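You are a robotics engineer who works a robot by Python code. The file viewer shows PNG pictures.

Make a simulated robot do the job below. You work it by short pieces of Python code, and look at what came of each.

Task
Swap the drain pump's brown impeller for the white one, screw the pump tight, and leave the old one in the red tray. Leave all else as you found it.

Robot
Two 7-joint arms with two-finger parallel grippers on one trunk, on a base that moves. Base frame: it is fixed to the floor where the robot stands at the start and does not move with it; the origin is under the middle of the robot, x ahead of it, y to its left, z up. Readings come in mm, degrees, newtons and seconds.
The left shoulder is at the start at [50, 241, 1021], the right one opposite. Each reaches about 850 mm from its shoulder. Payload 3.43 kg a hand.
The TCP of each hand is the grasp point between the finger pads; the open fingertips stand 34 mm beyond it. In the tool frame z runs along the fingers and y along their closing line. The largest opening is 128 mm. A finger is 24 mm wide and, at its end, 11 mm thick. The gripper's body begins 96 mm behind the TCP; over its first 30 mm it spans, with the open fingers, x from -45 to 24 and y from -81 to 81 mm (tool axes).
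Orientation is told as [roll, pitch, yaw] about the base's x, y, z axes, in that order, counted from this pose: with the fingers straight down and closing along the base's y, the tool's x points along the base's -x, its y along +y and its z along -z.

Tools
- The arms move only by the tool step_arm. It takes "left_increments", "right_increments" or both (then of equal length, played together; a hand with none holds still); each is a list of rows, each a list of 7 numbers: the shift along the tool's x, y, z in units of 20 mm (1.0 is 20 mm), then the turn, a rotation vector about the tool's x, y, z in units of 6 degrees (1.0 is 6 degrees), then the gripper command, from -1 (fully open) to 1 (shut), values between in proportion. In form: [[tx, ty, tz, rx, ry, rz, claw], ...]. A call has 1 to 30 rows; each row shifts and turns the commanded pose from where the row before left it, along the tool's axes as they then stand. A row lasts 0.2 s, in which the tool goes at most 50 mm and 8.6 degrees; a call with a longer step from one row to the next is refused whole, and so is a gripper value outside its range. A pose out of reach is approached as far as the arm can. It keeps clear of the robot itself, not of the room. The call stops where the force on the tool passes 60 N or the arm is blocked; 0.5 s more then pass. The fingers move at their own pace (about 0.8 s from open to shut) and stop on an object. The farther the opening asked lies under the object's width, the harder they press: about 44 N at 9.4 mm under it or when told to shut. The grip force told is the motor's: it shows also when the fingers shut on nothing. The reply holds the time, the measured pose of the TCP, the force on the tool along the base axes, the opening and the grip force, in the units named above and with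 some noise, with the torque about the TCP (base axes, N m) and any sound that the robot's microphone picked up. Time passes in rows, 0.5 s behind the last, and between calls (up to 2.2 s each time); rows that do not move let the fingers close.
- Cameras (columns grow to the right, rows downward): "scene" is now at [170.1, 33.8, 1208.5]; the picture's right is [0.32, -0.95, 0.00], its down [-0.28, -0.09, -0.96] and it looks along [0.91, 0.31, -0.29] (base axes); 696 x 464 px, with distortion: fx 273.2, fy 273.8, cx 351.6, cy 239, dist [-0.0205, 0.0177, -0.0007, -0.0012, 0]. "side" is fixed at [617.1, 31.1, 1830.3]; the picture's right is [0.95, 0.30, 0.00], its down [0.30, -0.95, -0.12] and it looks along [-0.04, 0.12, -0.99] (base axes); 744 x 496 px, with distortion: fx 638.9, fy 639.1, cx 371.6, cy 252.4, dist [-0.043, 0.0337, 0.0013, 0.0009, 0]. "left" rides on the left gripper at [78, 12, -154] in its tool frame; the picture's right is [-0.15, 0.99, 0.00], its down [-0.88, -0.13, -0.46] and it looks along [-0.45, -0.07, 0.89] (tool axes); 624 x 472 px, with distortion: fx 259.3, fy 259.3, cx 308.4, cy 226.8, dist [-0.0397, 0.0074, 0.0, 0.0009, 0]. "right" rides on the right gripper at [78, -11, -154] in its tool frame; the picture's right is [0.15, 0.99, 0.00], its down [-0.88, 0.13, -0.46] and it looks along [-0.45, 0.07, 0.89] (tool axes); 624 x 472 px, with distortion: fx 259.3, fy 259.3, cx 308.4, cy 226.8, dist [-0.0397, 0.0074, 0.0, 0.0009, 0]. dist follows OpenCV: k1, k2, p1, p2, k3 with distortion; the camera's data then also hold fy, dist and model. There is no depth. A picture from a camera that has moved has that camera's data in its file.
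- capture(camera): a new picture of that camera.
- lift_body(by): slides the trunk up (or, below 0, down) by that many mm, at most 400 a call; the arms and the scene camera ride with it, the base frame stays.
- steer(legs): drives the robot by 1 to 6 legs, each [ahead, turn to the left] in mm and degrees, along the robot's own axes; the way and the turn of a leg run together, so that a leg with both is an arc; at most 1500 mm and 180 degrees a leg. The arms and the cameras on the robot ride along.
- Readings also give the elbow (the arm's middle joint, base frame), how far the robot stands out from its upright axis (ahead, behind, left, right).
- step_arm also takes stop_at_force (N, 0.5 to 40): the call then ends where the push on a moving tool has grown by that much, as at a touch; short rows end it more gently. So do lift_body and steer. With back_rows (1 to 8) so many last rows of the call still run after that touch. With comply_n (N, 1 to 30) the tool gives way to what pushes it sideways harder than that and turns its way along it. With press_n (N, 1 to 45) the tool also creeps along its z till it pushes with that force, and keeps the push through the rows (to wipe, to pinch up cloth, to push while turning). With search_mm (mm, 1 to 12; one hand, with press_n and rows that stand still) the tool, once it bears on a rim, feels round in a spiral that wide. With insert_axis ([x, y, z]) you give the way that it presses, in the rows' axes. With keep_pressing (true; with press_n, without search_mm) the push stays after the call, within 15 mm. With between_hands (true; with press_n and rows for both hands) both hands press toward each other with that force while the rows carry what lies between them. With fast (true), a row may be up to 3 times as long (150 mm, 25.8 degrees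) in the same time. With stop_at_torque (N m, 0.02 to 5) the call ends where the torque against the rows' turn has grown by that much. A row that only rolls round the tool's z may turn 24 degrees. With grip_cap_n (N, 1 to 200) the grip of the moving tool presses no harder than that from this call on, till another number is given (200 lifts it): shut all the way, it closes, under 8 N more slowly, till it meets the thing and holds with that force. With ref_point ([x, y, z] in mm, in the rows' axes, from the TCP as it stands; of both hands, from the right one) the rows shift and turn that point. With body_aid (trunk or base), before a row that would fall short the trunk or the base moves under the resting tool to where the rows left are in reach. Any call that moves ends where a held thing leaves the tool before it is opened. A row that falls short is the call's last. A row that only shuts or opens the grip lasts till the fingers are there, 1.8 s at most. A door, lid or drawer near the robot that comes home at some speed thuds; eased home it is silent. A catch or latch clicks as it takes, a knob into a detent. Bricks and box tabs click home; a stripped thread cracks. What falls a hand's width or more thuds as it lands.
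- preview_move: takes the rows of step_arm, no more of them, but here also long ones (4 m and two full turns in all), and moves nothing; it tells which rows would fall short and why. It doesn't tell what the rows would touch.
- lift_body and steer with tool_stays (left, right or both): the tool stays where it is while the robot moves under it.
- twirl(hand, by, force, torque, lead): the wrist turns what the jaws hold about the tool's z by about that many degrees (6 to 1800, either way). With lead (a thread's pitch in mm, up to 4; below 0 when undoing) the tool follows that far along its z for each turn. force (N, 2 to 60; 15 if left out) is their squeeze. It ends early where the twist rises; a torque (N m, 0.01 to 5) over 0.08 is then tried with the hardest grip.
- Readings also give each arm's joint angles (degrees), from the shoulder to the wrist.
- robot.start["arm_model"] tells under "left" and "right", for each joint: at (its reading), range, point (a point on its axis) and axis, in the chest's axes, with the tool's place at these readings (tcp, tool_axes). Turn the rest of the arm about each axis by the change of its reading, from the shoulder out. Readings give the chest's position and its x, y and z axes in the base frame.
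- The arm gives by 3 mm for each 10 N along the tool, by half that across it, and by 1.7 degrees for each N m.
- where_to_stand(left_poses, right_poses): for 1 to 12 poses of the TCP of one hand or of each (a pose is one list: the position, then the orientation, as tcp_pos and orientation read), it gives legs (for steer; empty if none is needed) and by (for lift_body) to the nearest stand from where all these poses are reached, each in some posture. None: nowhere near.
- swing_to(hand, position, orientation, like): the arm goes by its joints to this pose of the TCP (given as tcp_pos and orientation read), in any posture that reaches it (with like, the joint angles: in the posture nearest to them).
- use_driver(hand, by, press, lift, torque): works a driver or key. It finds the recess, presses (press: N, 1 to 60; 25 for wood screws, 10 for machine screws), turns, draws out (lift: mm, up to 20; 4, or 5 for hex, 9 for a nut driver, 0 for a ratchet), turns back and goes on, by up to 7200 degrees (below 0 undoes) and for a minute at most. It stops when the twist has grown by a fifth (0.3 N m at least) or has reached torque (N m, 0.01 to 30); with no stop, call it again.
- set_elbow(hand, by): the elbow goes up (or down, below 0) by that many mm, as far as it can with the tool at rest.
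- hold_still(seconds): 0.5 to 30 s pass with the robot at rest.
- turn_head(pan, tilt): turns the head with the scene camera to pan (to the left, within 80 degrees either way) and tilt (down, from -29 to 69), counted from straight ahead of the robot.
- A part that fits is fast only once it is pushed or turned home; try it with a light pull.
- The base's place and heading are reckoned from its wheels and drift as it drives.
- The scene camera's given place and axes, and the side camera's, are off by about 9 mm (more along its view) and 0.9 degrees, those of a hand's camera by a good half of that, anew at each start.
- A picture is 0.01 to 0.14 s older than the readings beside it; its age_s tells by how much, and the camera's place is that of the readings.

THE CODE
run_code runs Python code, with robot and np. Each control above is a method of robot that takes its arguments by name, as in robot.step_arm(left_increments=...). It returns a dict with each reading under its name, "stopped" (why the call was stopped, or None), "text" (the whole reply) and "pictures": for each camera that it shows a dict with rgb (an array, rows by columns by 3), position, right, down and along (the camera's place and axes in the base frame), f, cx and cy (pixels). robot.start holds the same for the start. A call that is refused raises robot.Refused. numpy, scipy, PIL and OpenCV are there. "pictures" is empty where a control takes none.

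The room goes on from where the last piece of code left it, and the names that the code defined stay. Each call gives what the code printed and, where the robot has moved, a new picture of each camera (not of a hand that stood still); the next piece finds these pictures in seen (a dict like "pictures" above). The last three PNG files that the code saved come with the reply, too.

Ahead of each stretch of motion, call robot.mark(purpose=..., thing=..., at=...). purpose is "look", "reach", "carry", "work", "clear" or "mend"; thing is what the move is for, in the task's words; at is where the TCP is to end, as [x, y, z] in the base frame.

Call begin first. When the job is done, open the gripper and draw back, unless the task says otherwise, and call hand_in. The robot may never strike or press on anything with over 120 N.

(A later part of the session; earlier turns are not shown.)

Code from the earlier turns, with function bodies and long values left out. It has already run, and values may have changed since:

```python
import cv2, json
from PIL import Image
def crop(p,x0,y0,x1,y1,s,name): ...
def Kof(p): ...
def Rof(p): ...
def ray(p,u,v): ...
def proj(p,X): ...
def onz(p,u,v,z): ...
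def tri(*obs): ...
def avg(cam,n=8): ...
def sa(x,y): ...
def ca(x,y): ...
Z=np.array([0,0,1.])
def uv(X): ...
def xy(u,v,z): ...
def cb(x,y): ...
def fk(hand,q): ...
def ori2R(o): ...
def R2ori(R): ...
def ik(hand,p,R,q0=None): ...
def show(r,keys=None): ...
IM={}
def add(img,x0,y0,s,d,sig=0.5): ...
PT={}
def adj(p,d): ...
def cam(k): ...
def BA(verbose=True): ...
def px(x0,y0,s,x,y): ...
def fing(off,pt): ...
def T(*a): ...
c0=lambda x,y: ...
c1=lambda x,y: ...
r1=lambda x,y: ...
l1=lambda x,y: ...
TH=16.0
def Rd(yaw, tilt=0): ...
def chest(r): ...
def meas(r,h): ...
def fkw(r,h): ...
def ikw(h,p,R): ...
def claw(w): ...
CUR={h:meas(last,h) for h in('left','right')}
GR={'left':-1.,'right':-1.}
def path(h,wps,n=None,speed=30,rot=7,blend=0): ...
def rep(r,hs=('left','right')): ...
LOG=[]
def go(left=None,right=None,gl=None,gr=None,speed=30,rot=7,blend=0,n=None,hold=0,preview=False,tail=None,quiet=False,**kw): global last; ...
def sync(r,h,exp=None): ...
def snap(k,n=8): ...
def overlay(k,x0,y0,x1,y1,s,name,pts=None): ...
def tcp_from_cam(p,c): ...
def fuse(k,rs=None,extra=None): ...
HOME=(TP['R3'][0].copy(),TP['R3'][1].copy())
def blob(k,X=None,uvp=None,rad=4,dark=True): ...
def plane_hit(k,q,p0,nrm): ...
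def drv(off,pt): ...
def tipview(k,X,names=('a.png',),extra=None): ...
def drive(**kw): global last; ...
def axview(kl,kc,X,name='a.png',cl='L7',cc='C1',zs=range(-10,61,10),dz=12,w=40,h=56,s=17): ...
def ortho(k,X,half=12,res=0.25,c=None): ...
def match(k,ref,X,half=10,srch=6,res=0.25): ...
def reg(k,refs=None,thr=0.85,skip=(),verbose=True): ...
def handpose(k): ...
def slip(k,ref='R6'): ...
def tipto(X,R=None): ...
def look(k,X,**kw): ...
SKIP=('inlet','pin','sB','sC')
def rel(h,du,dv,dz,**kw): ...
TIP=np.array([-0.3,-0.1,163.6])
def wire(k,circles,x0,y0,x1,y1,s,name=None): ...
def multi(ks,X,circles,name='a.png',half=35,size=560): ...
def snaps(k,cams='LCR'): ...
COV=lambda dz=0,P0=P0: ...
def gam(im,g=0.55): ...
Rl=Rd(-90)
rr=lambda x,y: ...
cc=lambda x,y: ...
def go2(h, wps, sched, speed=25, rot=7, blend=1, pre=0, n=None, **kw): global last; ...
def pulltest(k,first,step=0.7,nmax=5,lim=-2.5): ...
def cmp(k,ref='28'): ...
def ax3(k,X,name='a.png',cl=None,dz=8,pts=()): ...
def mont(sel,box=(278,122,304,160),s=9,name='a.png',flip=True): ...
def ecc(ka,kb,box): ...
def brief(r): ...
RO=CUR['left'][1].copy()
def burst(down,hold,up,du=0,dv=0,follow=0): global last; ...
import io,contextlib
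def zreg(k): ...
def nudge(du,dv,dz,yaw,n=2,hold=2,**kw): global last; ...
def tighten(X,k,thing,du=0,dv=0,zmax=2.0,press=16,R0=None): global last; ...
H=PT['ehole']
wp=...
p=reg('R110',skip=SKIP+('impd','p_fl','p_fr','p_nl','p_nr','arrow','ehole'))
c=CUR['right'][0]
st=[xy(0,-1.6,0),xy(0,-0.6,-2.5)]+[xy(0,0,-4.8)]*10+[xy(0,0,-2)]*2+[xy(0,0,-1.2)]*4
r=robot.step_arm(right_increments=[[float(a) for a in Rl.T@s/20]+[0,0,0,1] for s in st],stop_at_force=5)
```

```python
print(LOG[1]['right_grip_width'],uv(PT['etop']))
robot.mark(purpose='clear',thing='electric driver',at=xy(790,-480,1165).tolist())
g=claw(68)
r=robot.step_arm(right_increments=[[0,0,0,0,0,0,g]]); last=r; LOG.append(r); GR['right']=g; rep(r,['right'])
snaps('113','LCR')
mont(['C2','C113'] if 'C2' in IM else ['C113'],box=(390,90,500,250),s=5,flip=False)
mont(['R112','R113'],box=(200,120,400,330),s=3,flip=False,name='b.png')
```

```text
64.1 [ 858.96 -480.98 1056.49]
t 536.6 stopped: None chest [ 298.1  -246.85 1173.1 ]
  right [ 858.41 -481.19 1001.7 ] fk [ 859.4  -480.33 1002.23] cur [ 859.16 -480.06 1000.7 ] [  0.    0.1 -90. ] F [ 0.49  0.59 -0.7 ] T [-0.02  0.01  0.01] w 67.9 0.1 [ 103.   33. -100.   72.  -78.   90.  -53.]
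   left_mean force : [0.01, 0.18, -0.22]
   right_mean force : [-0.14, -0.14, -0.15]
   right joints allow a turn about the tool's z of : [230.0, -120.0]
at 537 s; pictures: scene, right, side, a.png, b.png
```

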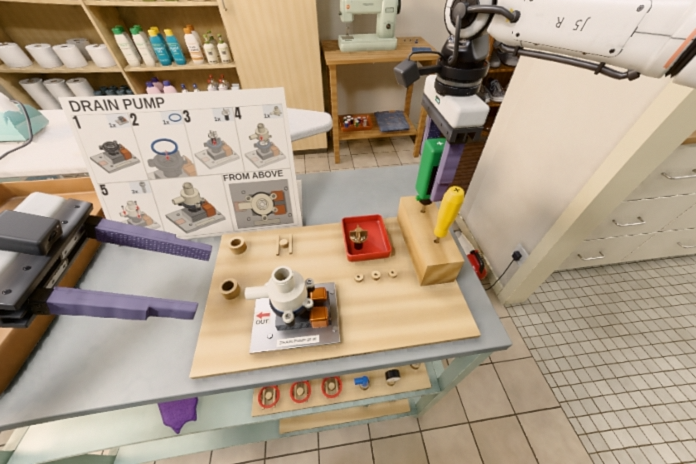

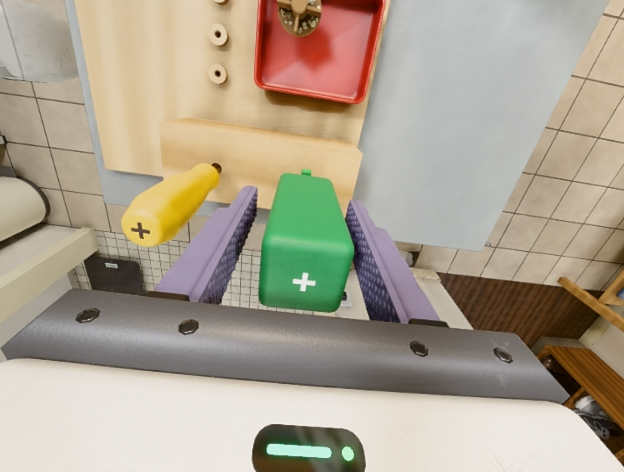

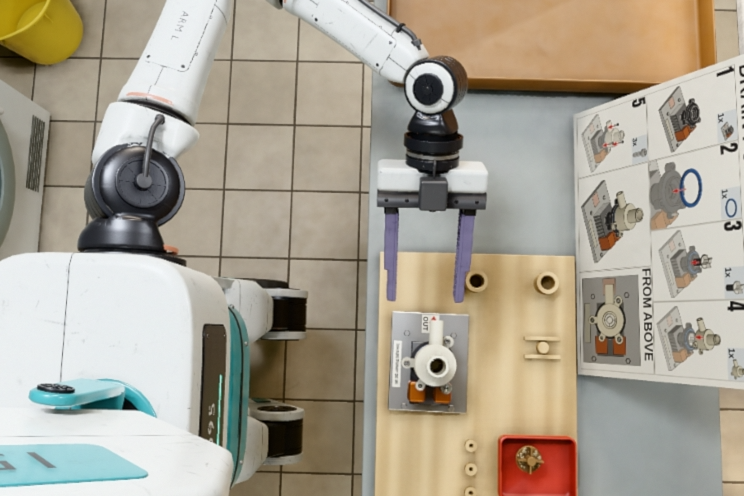

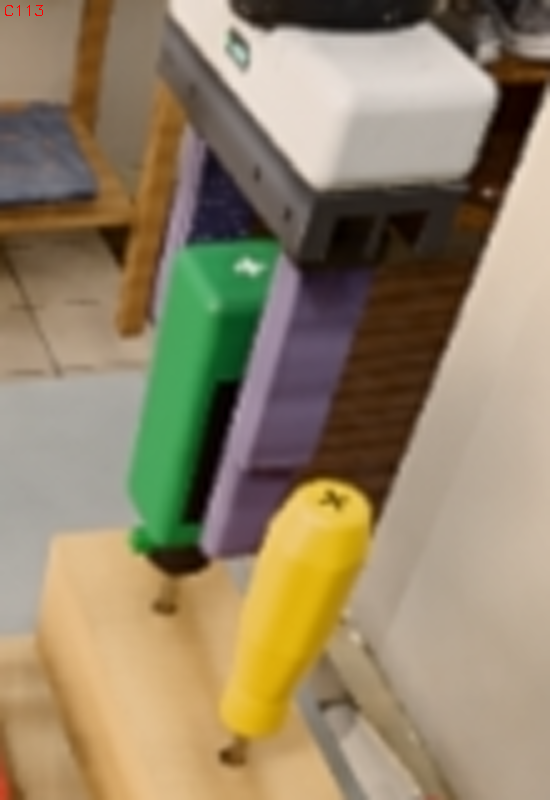

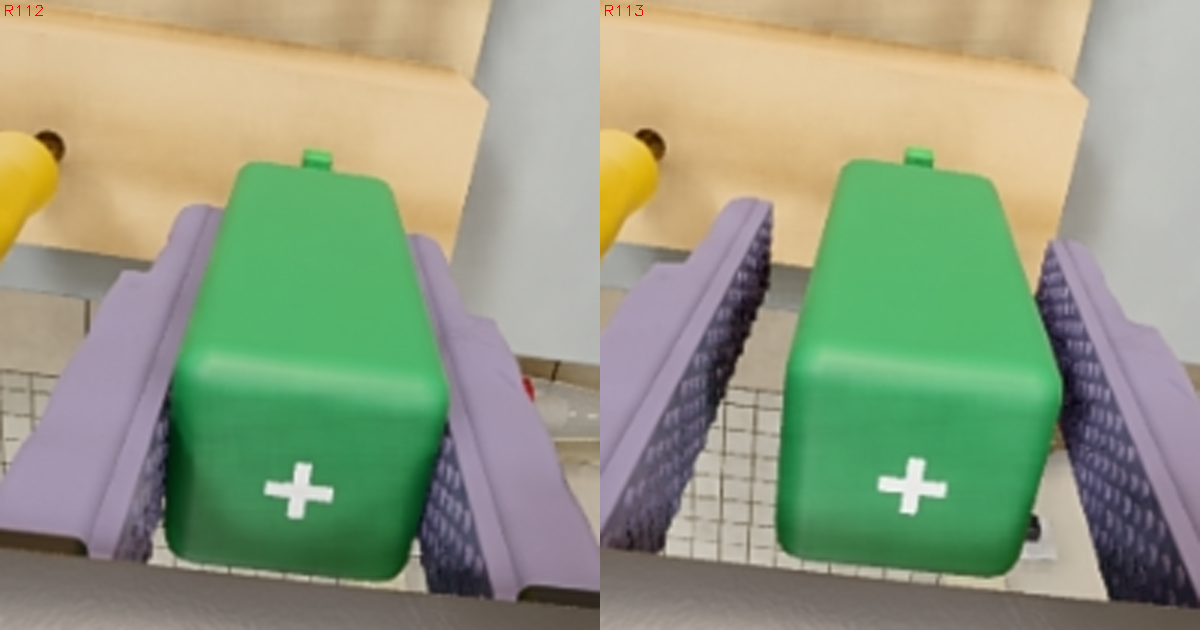

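```python
wr=[(xy(859.5,-480,1125),Rl),(xy(770,-485,1185),Rl)]
wl=[(xy(650,-5,1110),RO)]
go(left=wl,right=wr,speed=24,blend=12,preview=True)
robot.mark(purpose='clear',thing='electric driver and drain pump',at=wr[-1][0].tolist())
r=go(left=wl,right=wr,speed=24,blend=12)
snaps('114','LCRS')
print([k for k in IM if k[0]=='S'],[k for k in IM if k[0]=='C'][:5])
s0=robot.start['pictures']['side']['rgb']; s1=np.mean([robot.capture(camera='side')['pictures']['side']['rgb'].astype(float) for i in range(4)],0).astype(np.uint8)
f=lambda im:cv2.resize(np.ascontiguousarray(im[245:496,370:590]),None,fx=4,fy=4,interpolation=cv2.INTER_CUBIC)
Image.fromarray(np.hstack([f(s0),f(s1)])).save('a.png')
mont(['C114'],box=(210,120,480,360),s=5,flip=False,name='b.png')
```

```text
11 every row is in reach
t 539.3 stopped: None chest [ 298.32 -246.81 1172.6 ]
  left [ 650.4    -3.87 1110.9 ] fk [ 650.46   -4.08 1110.72] cur [ 650.12   -4.66 1110.27] [  0.6 -60.2 -90.5] F [ 0.84 -0.67 -0.1 ] T [ 0.03 -0.01  0.03] w 74.5 0.1 [ 65.  90. -54. 113. 150. -75. -70.]
  right [ 769.3  -486.77 1185.9 ] fk [ 770.12 -485.47 1185.89] cur [ 769.79 -485.53 1185.27] [  0.1   0.1 -90. ] F [ 0.04 -0.22  0.5 ] T [0. 0. 0.] w 67.9 0.0 [ 128.   38. -102.   80.  -62.  107.  -47.]
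   left joints allow a turn about the tool's z of : [100.0, -240.0]
   right joints allow a turn about the tool's z of : [230.0, -130.0]
['S0', 'S70', 'S110', 'S114'] ['C0', 'C1', 'C3', 'C4', 'C5']
at 539 s; pictures: scene, right, left, side, a.png, b.png
```

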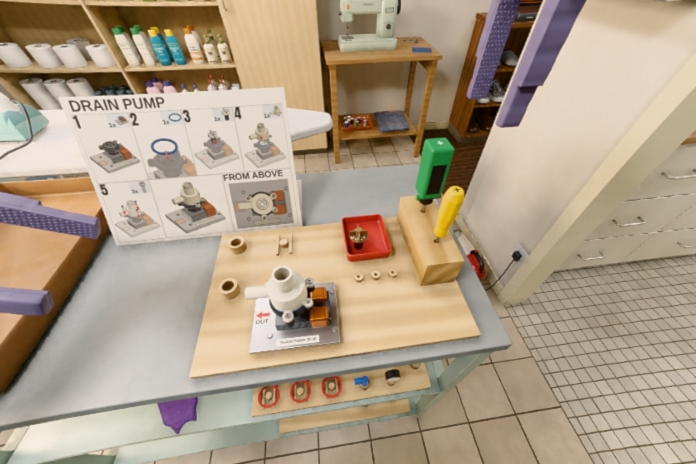

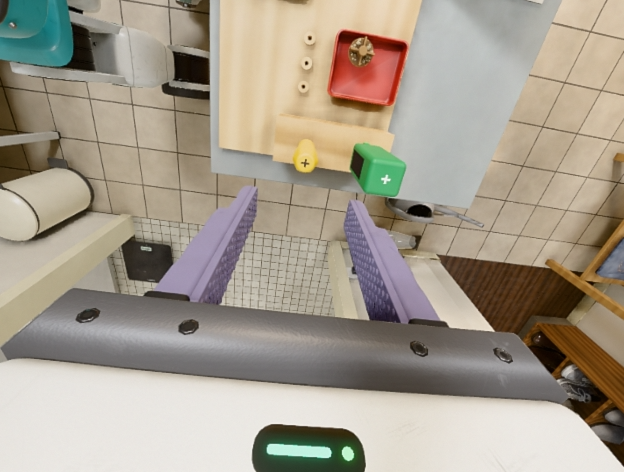

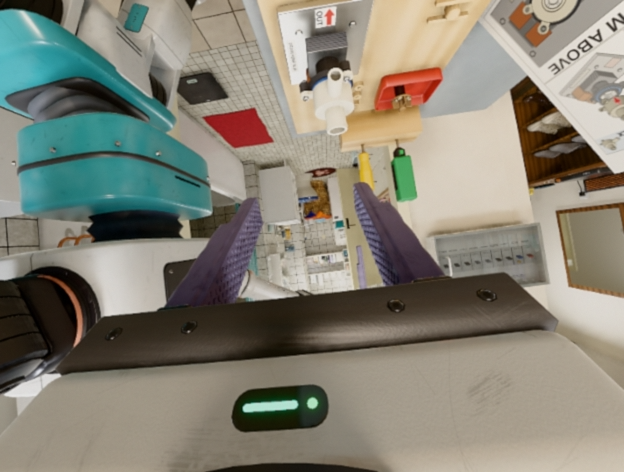

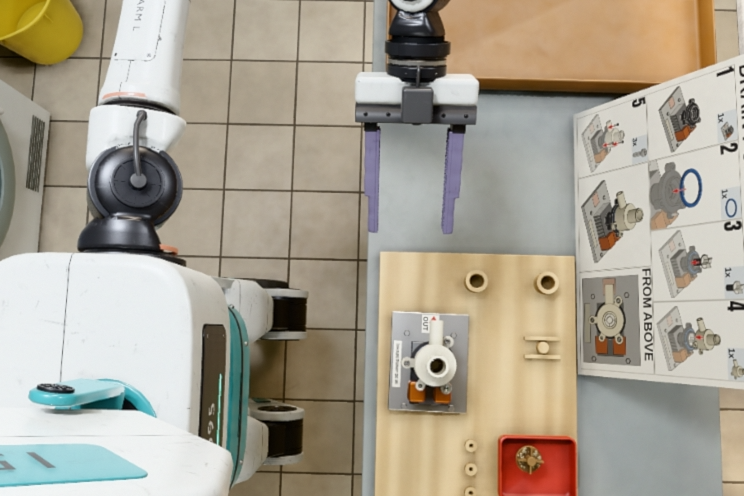

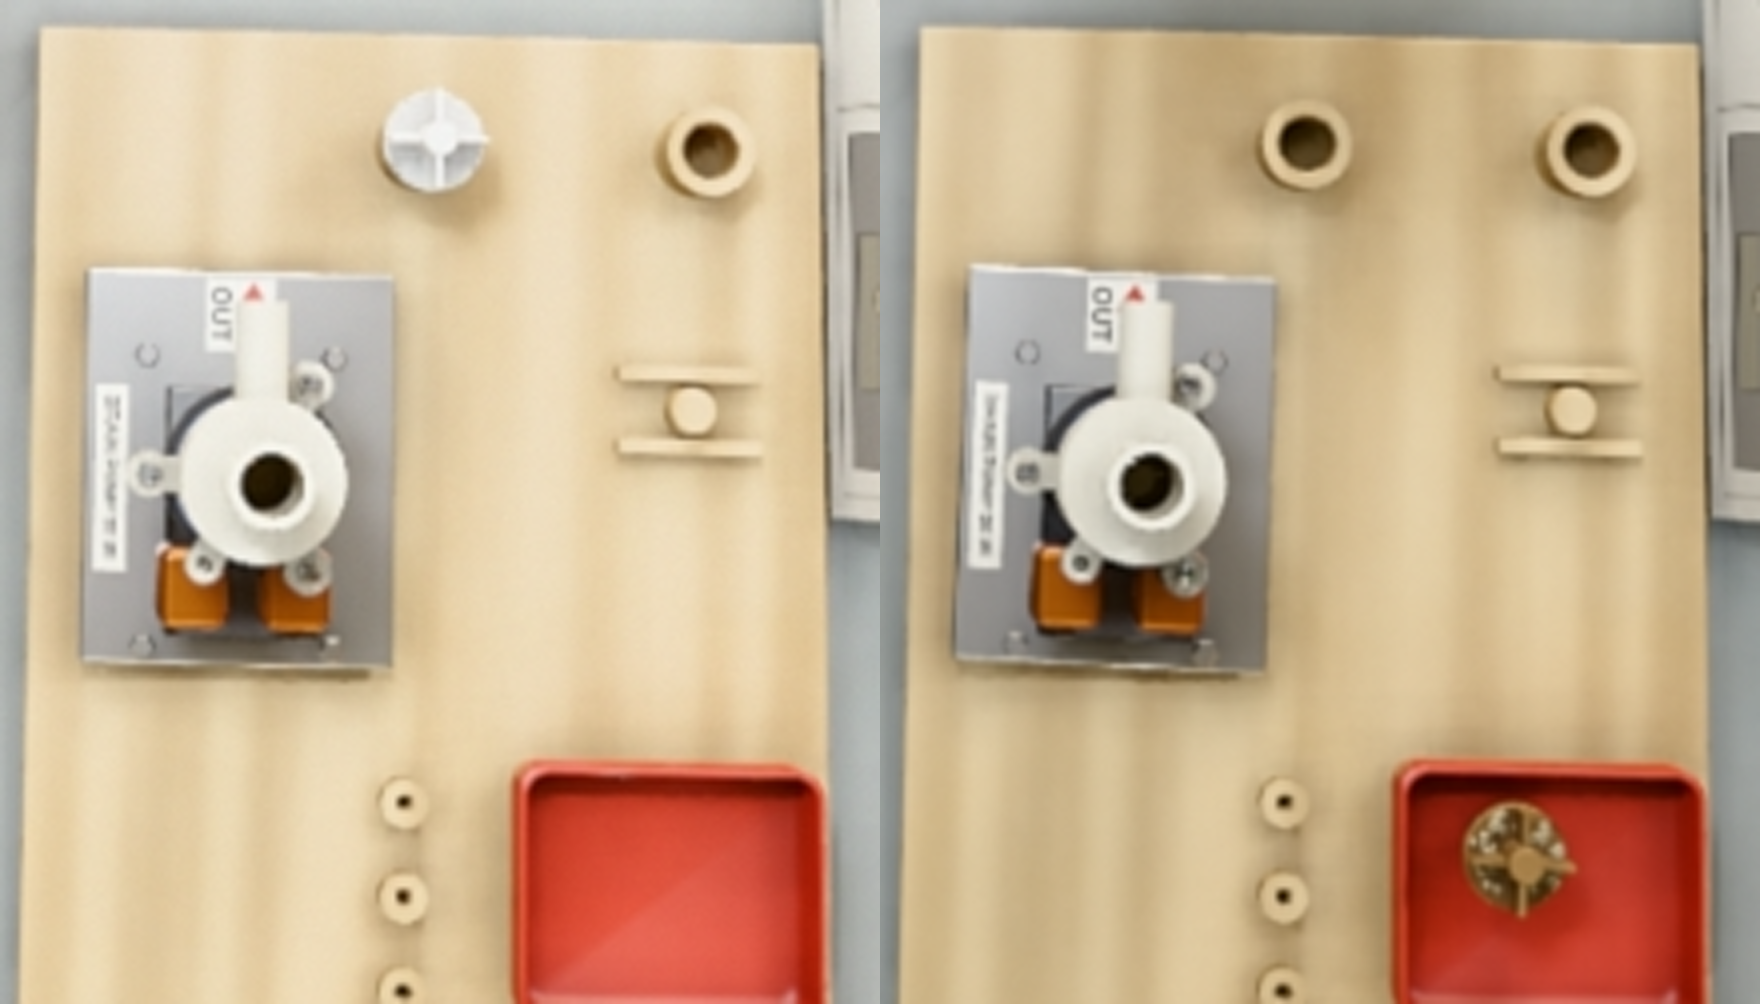

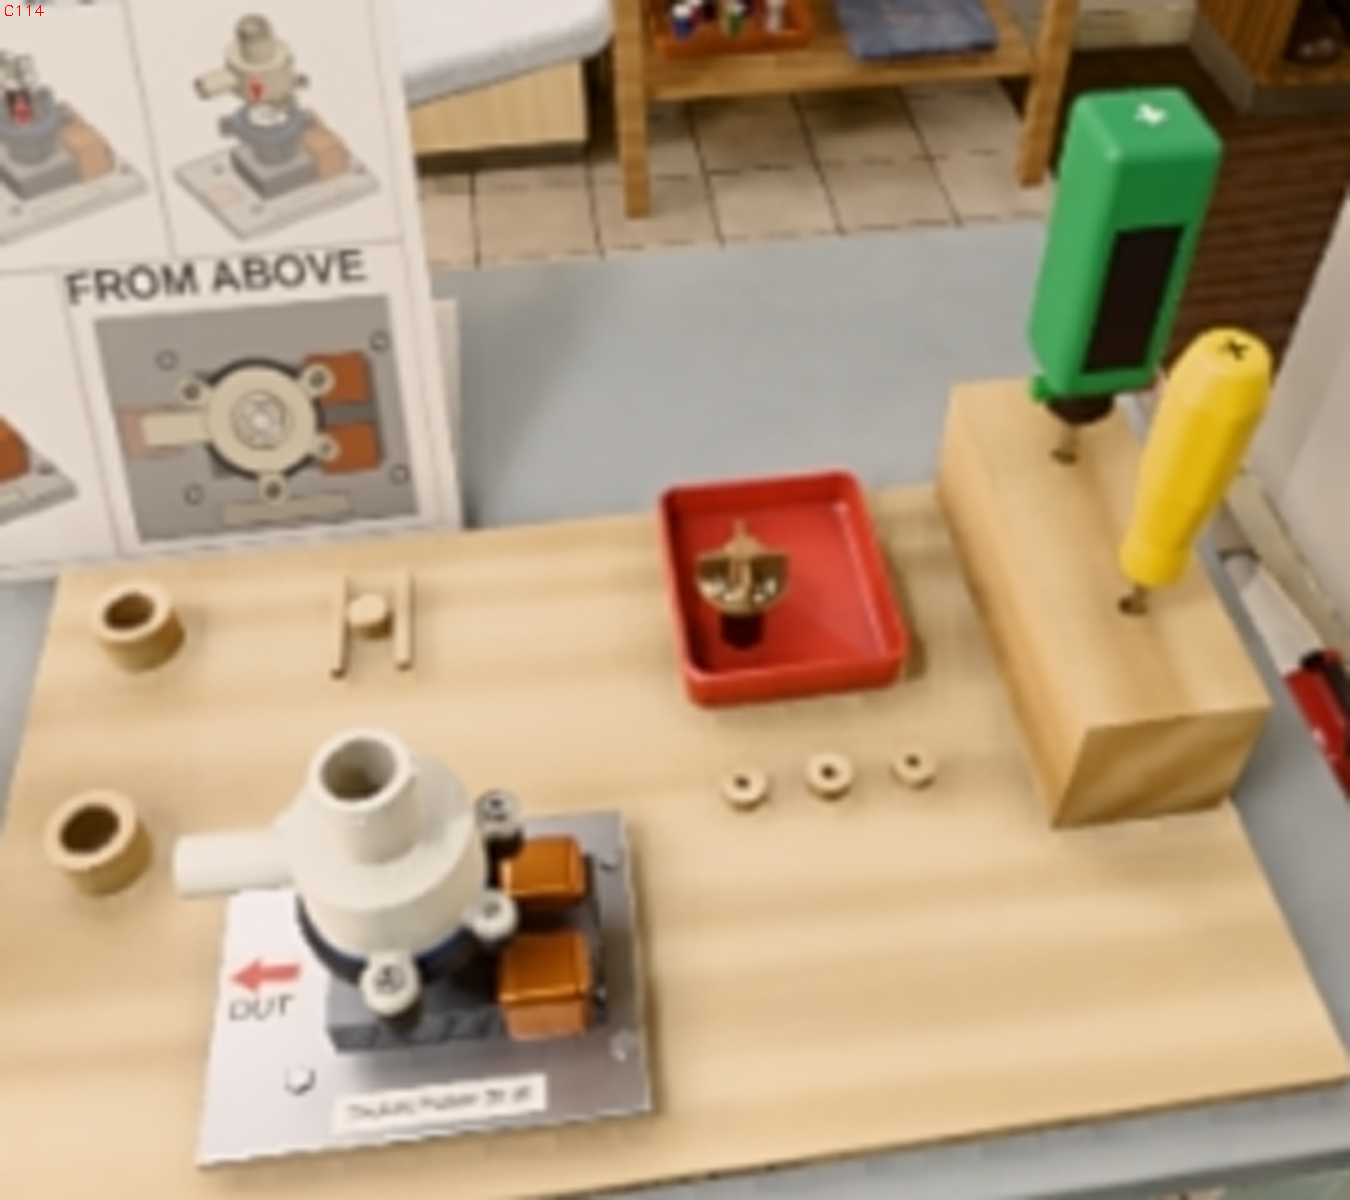

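Request:
hand_in()

```text
Handed in.
```

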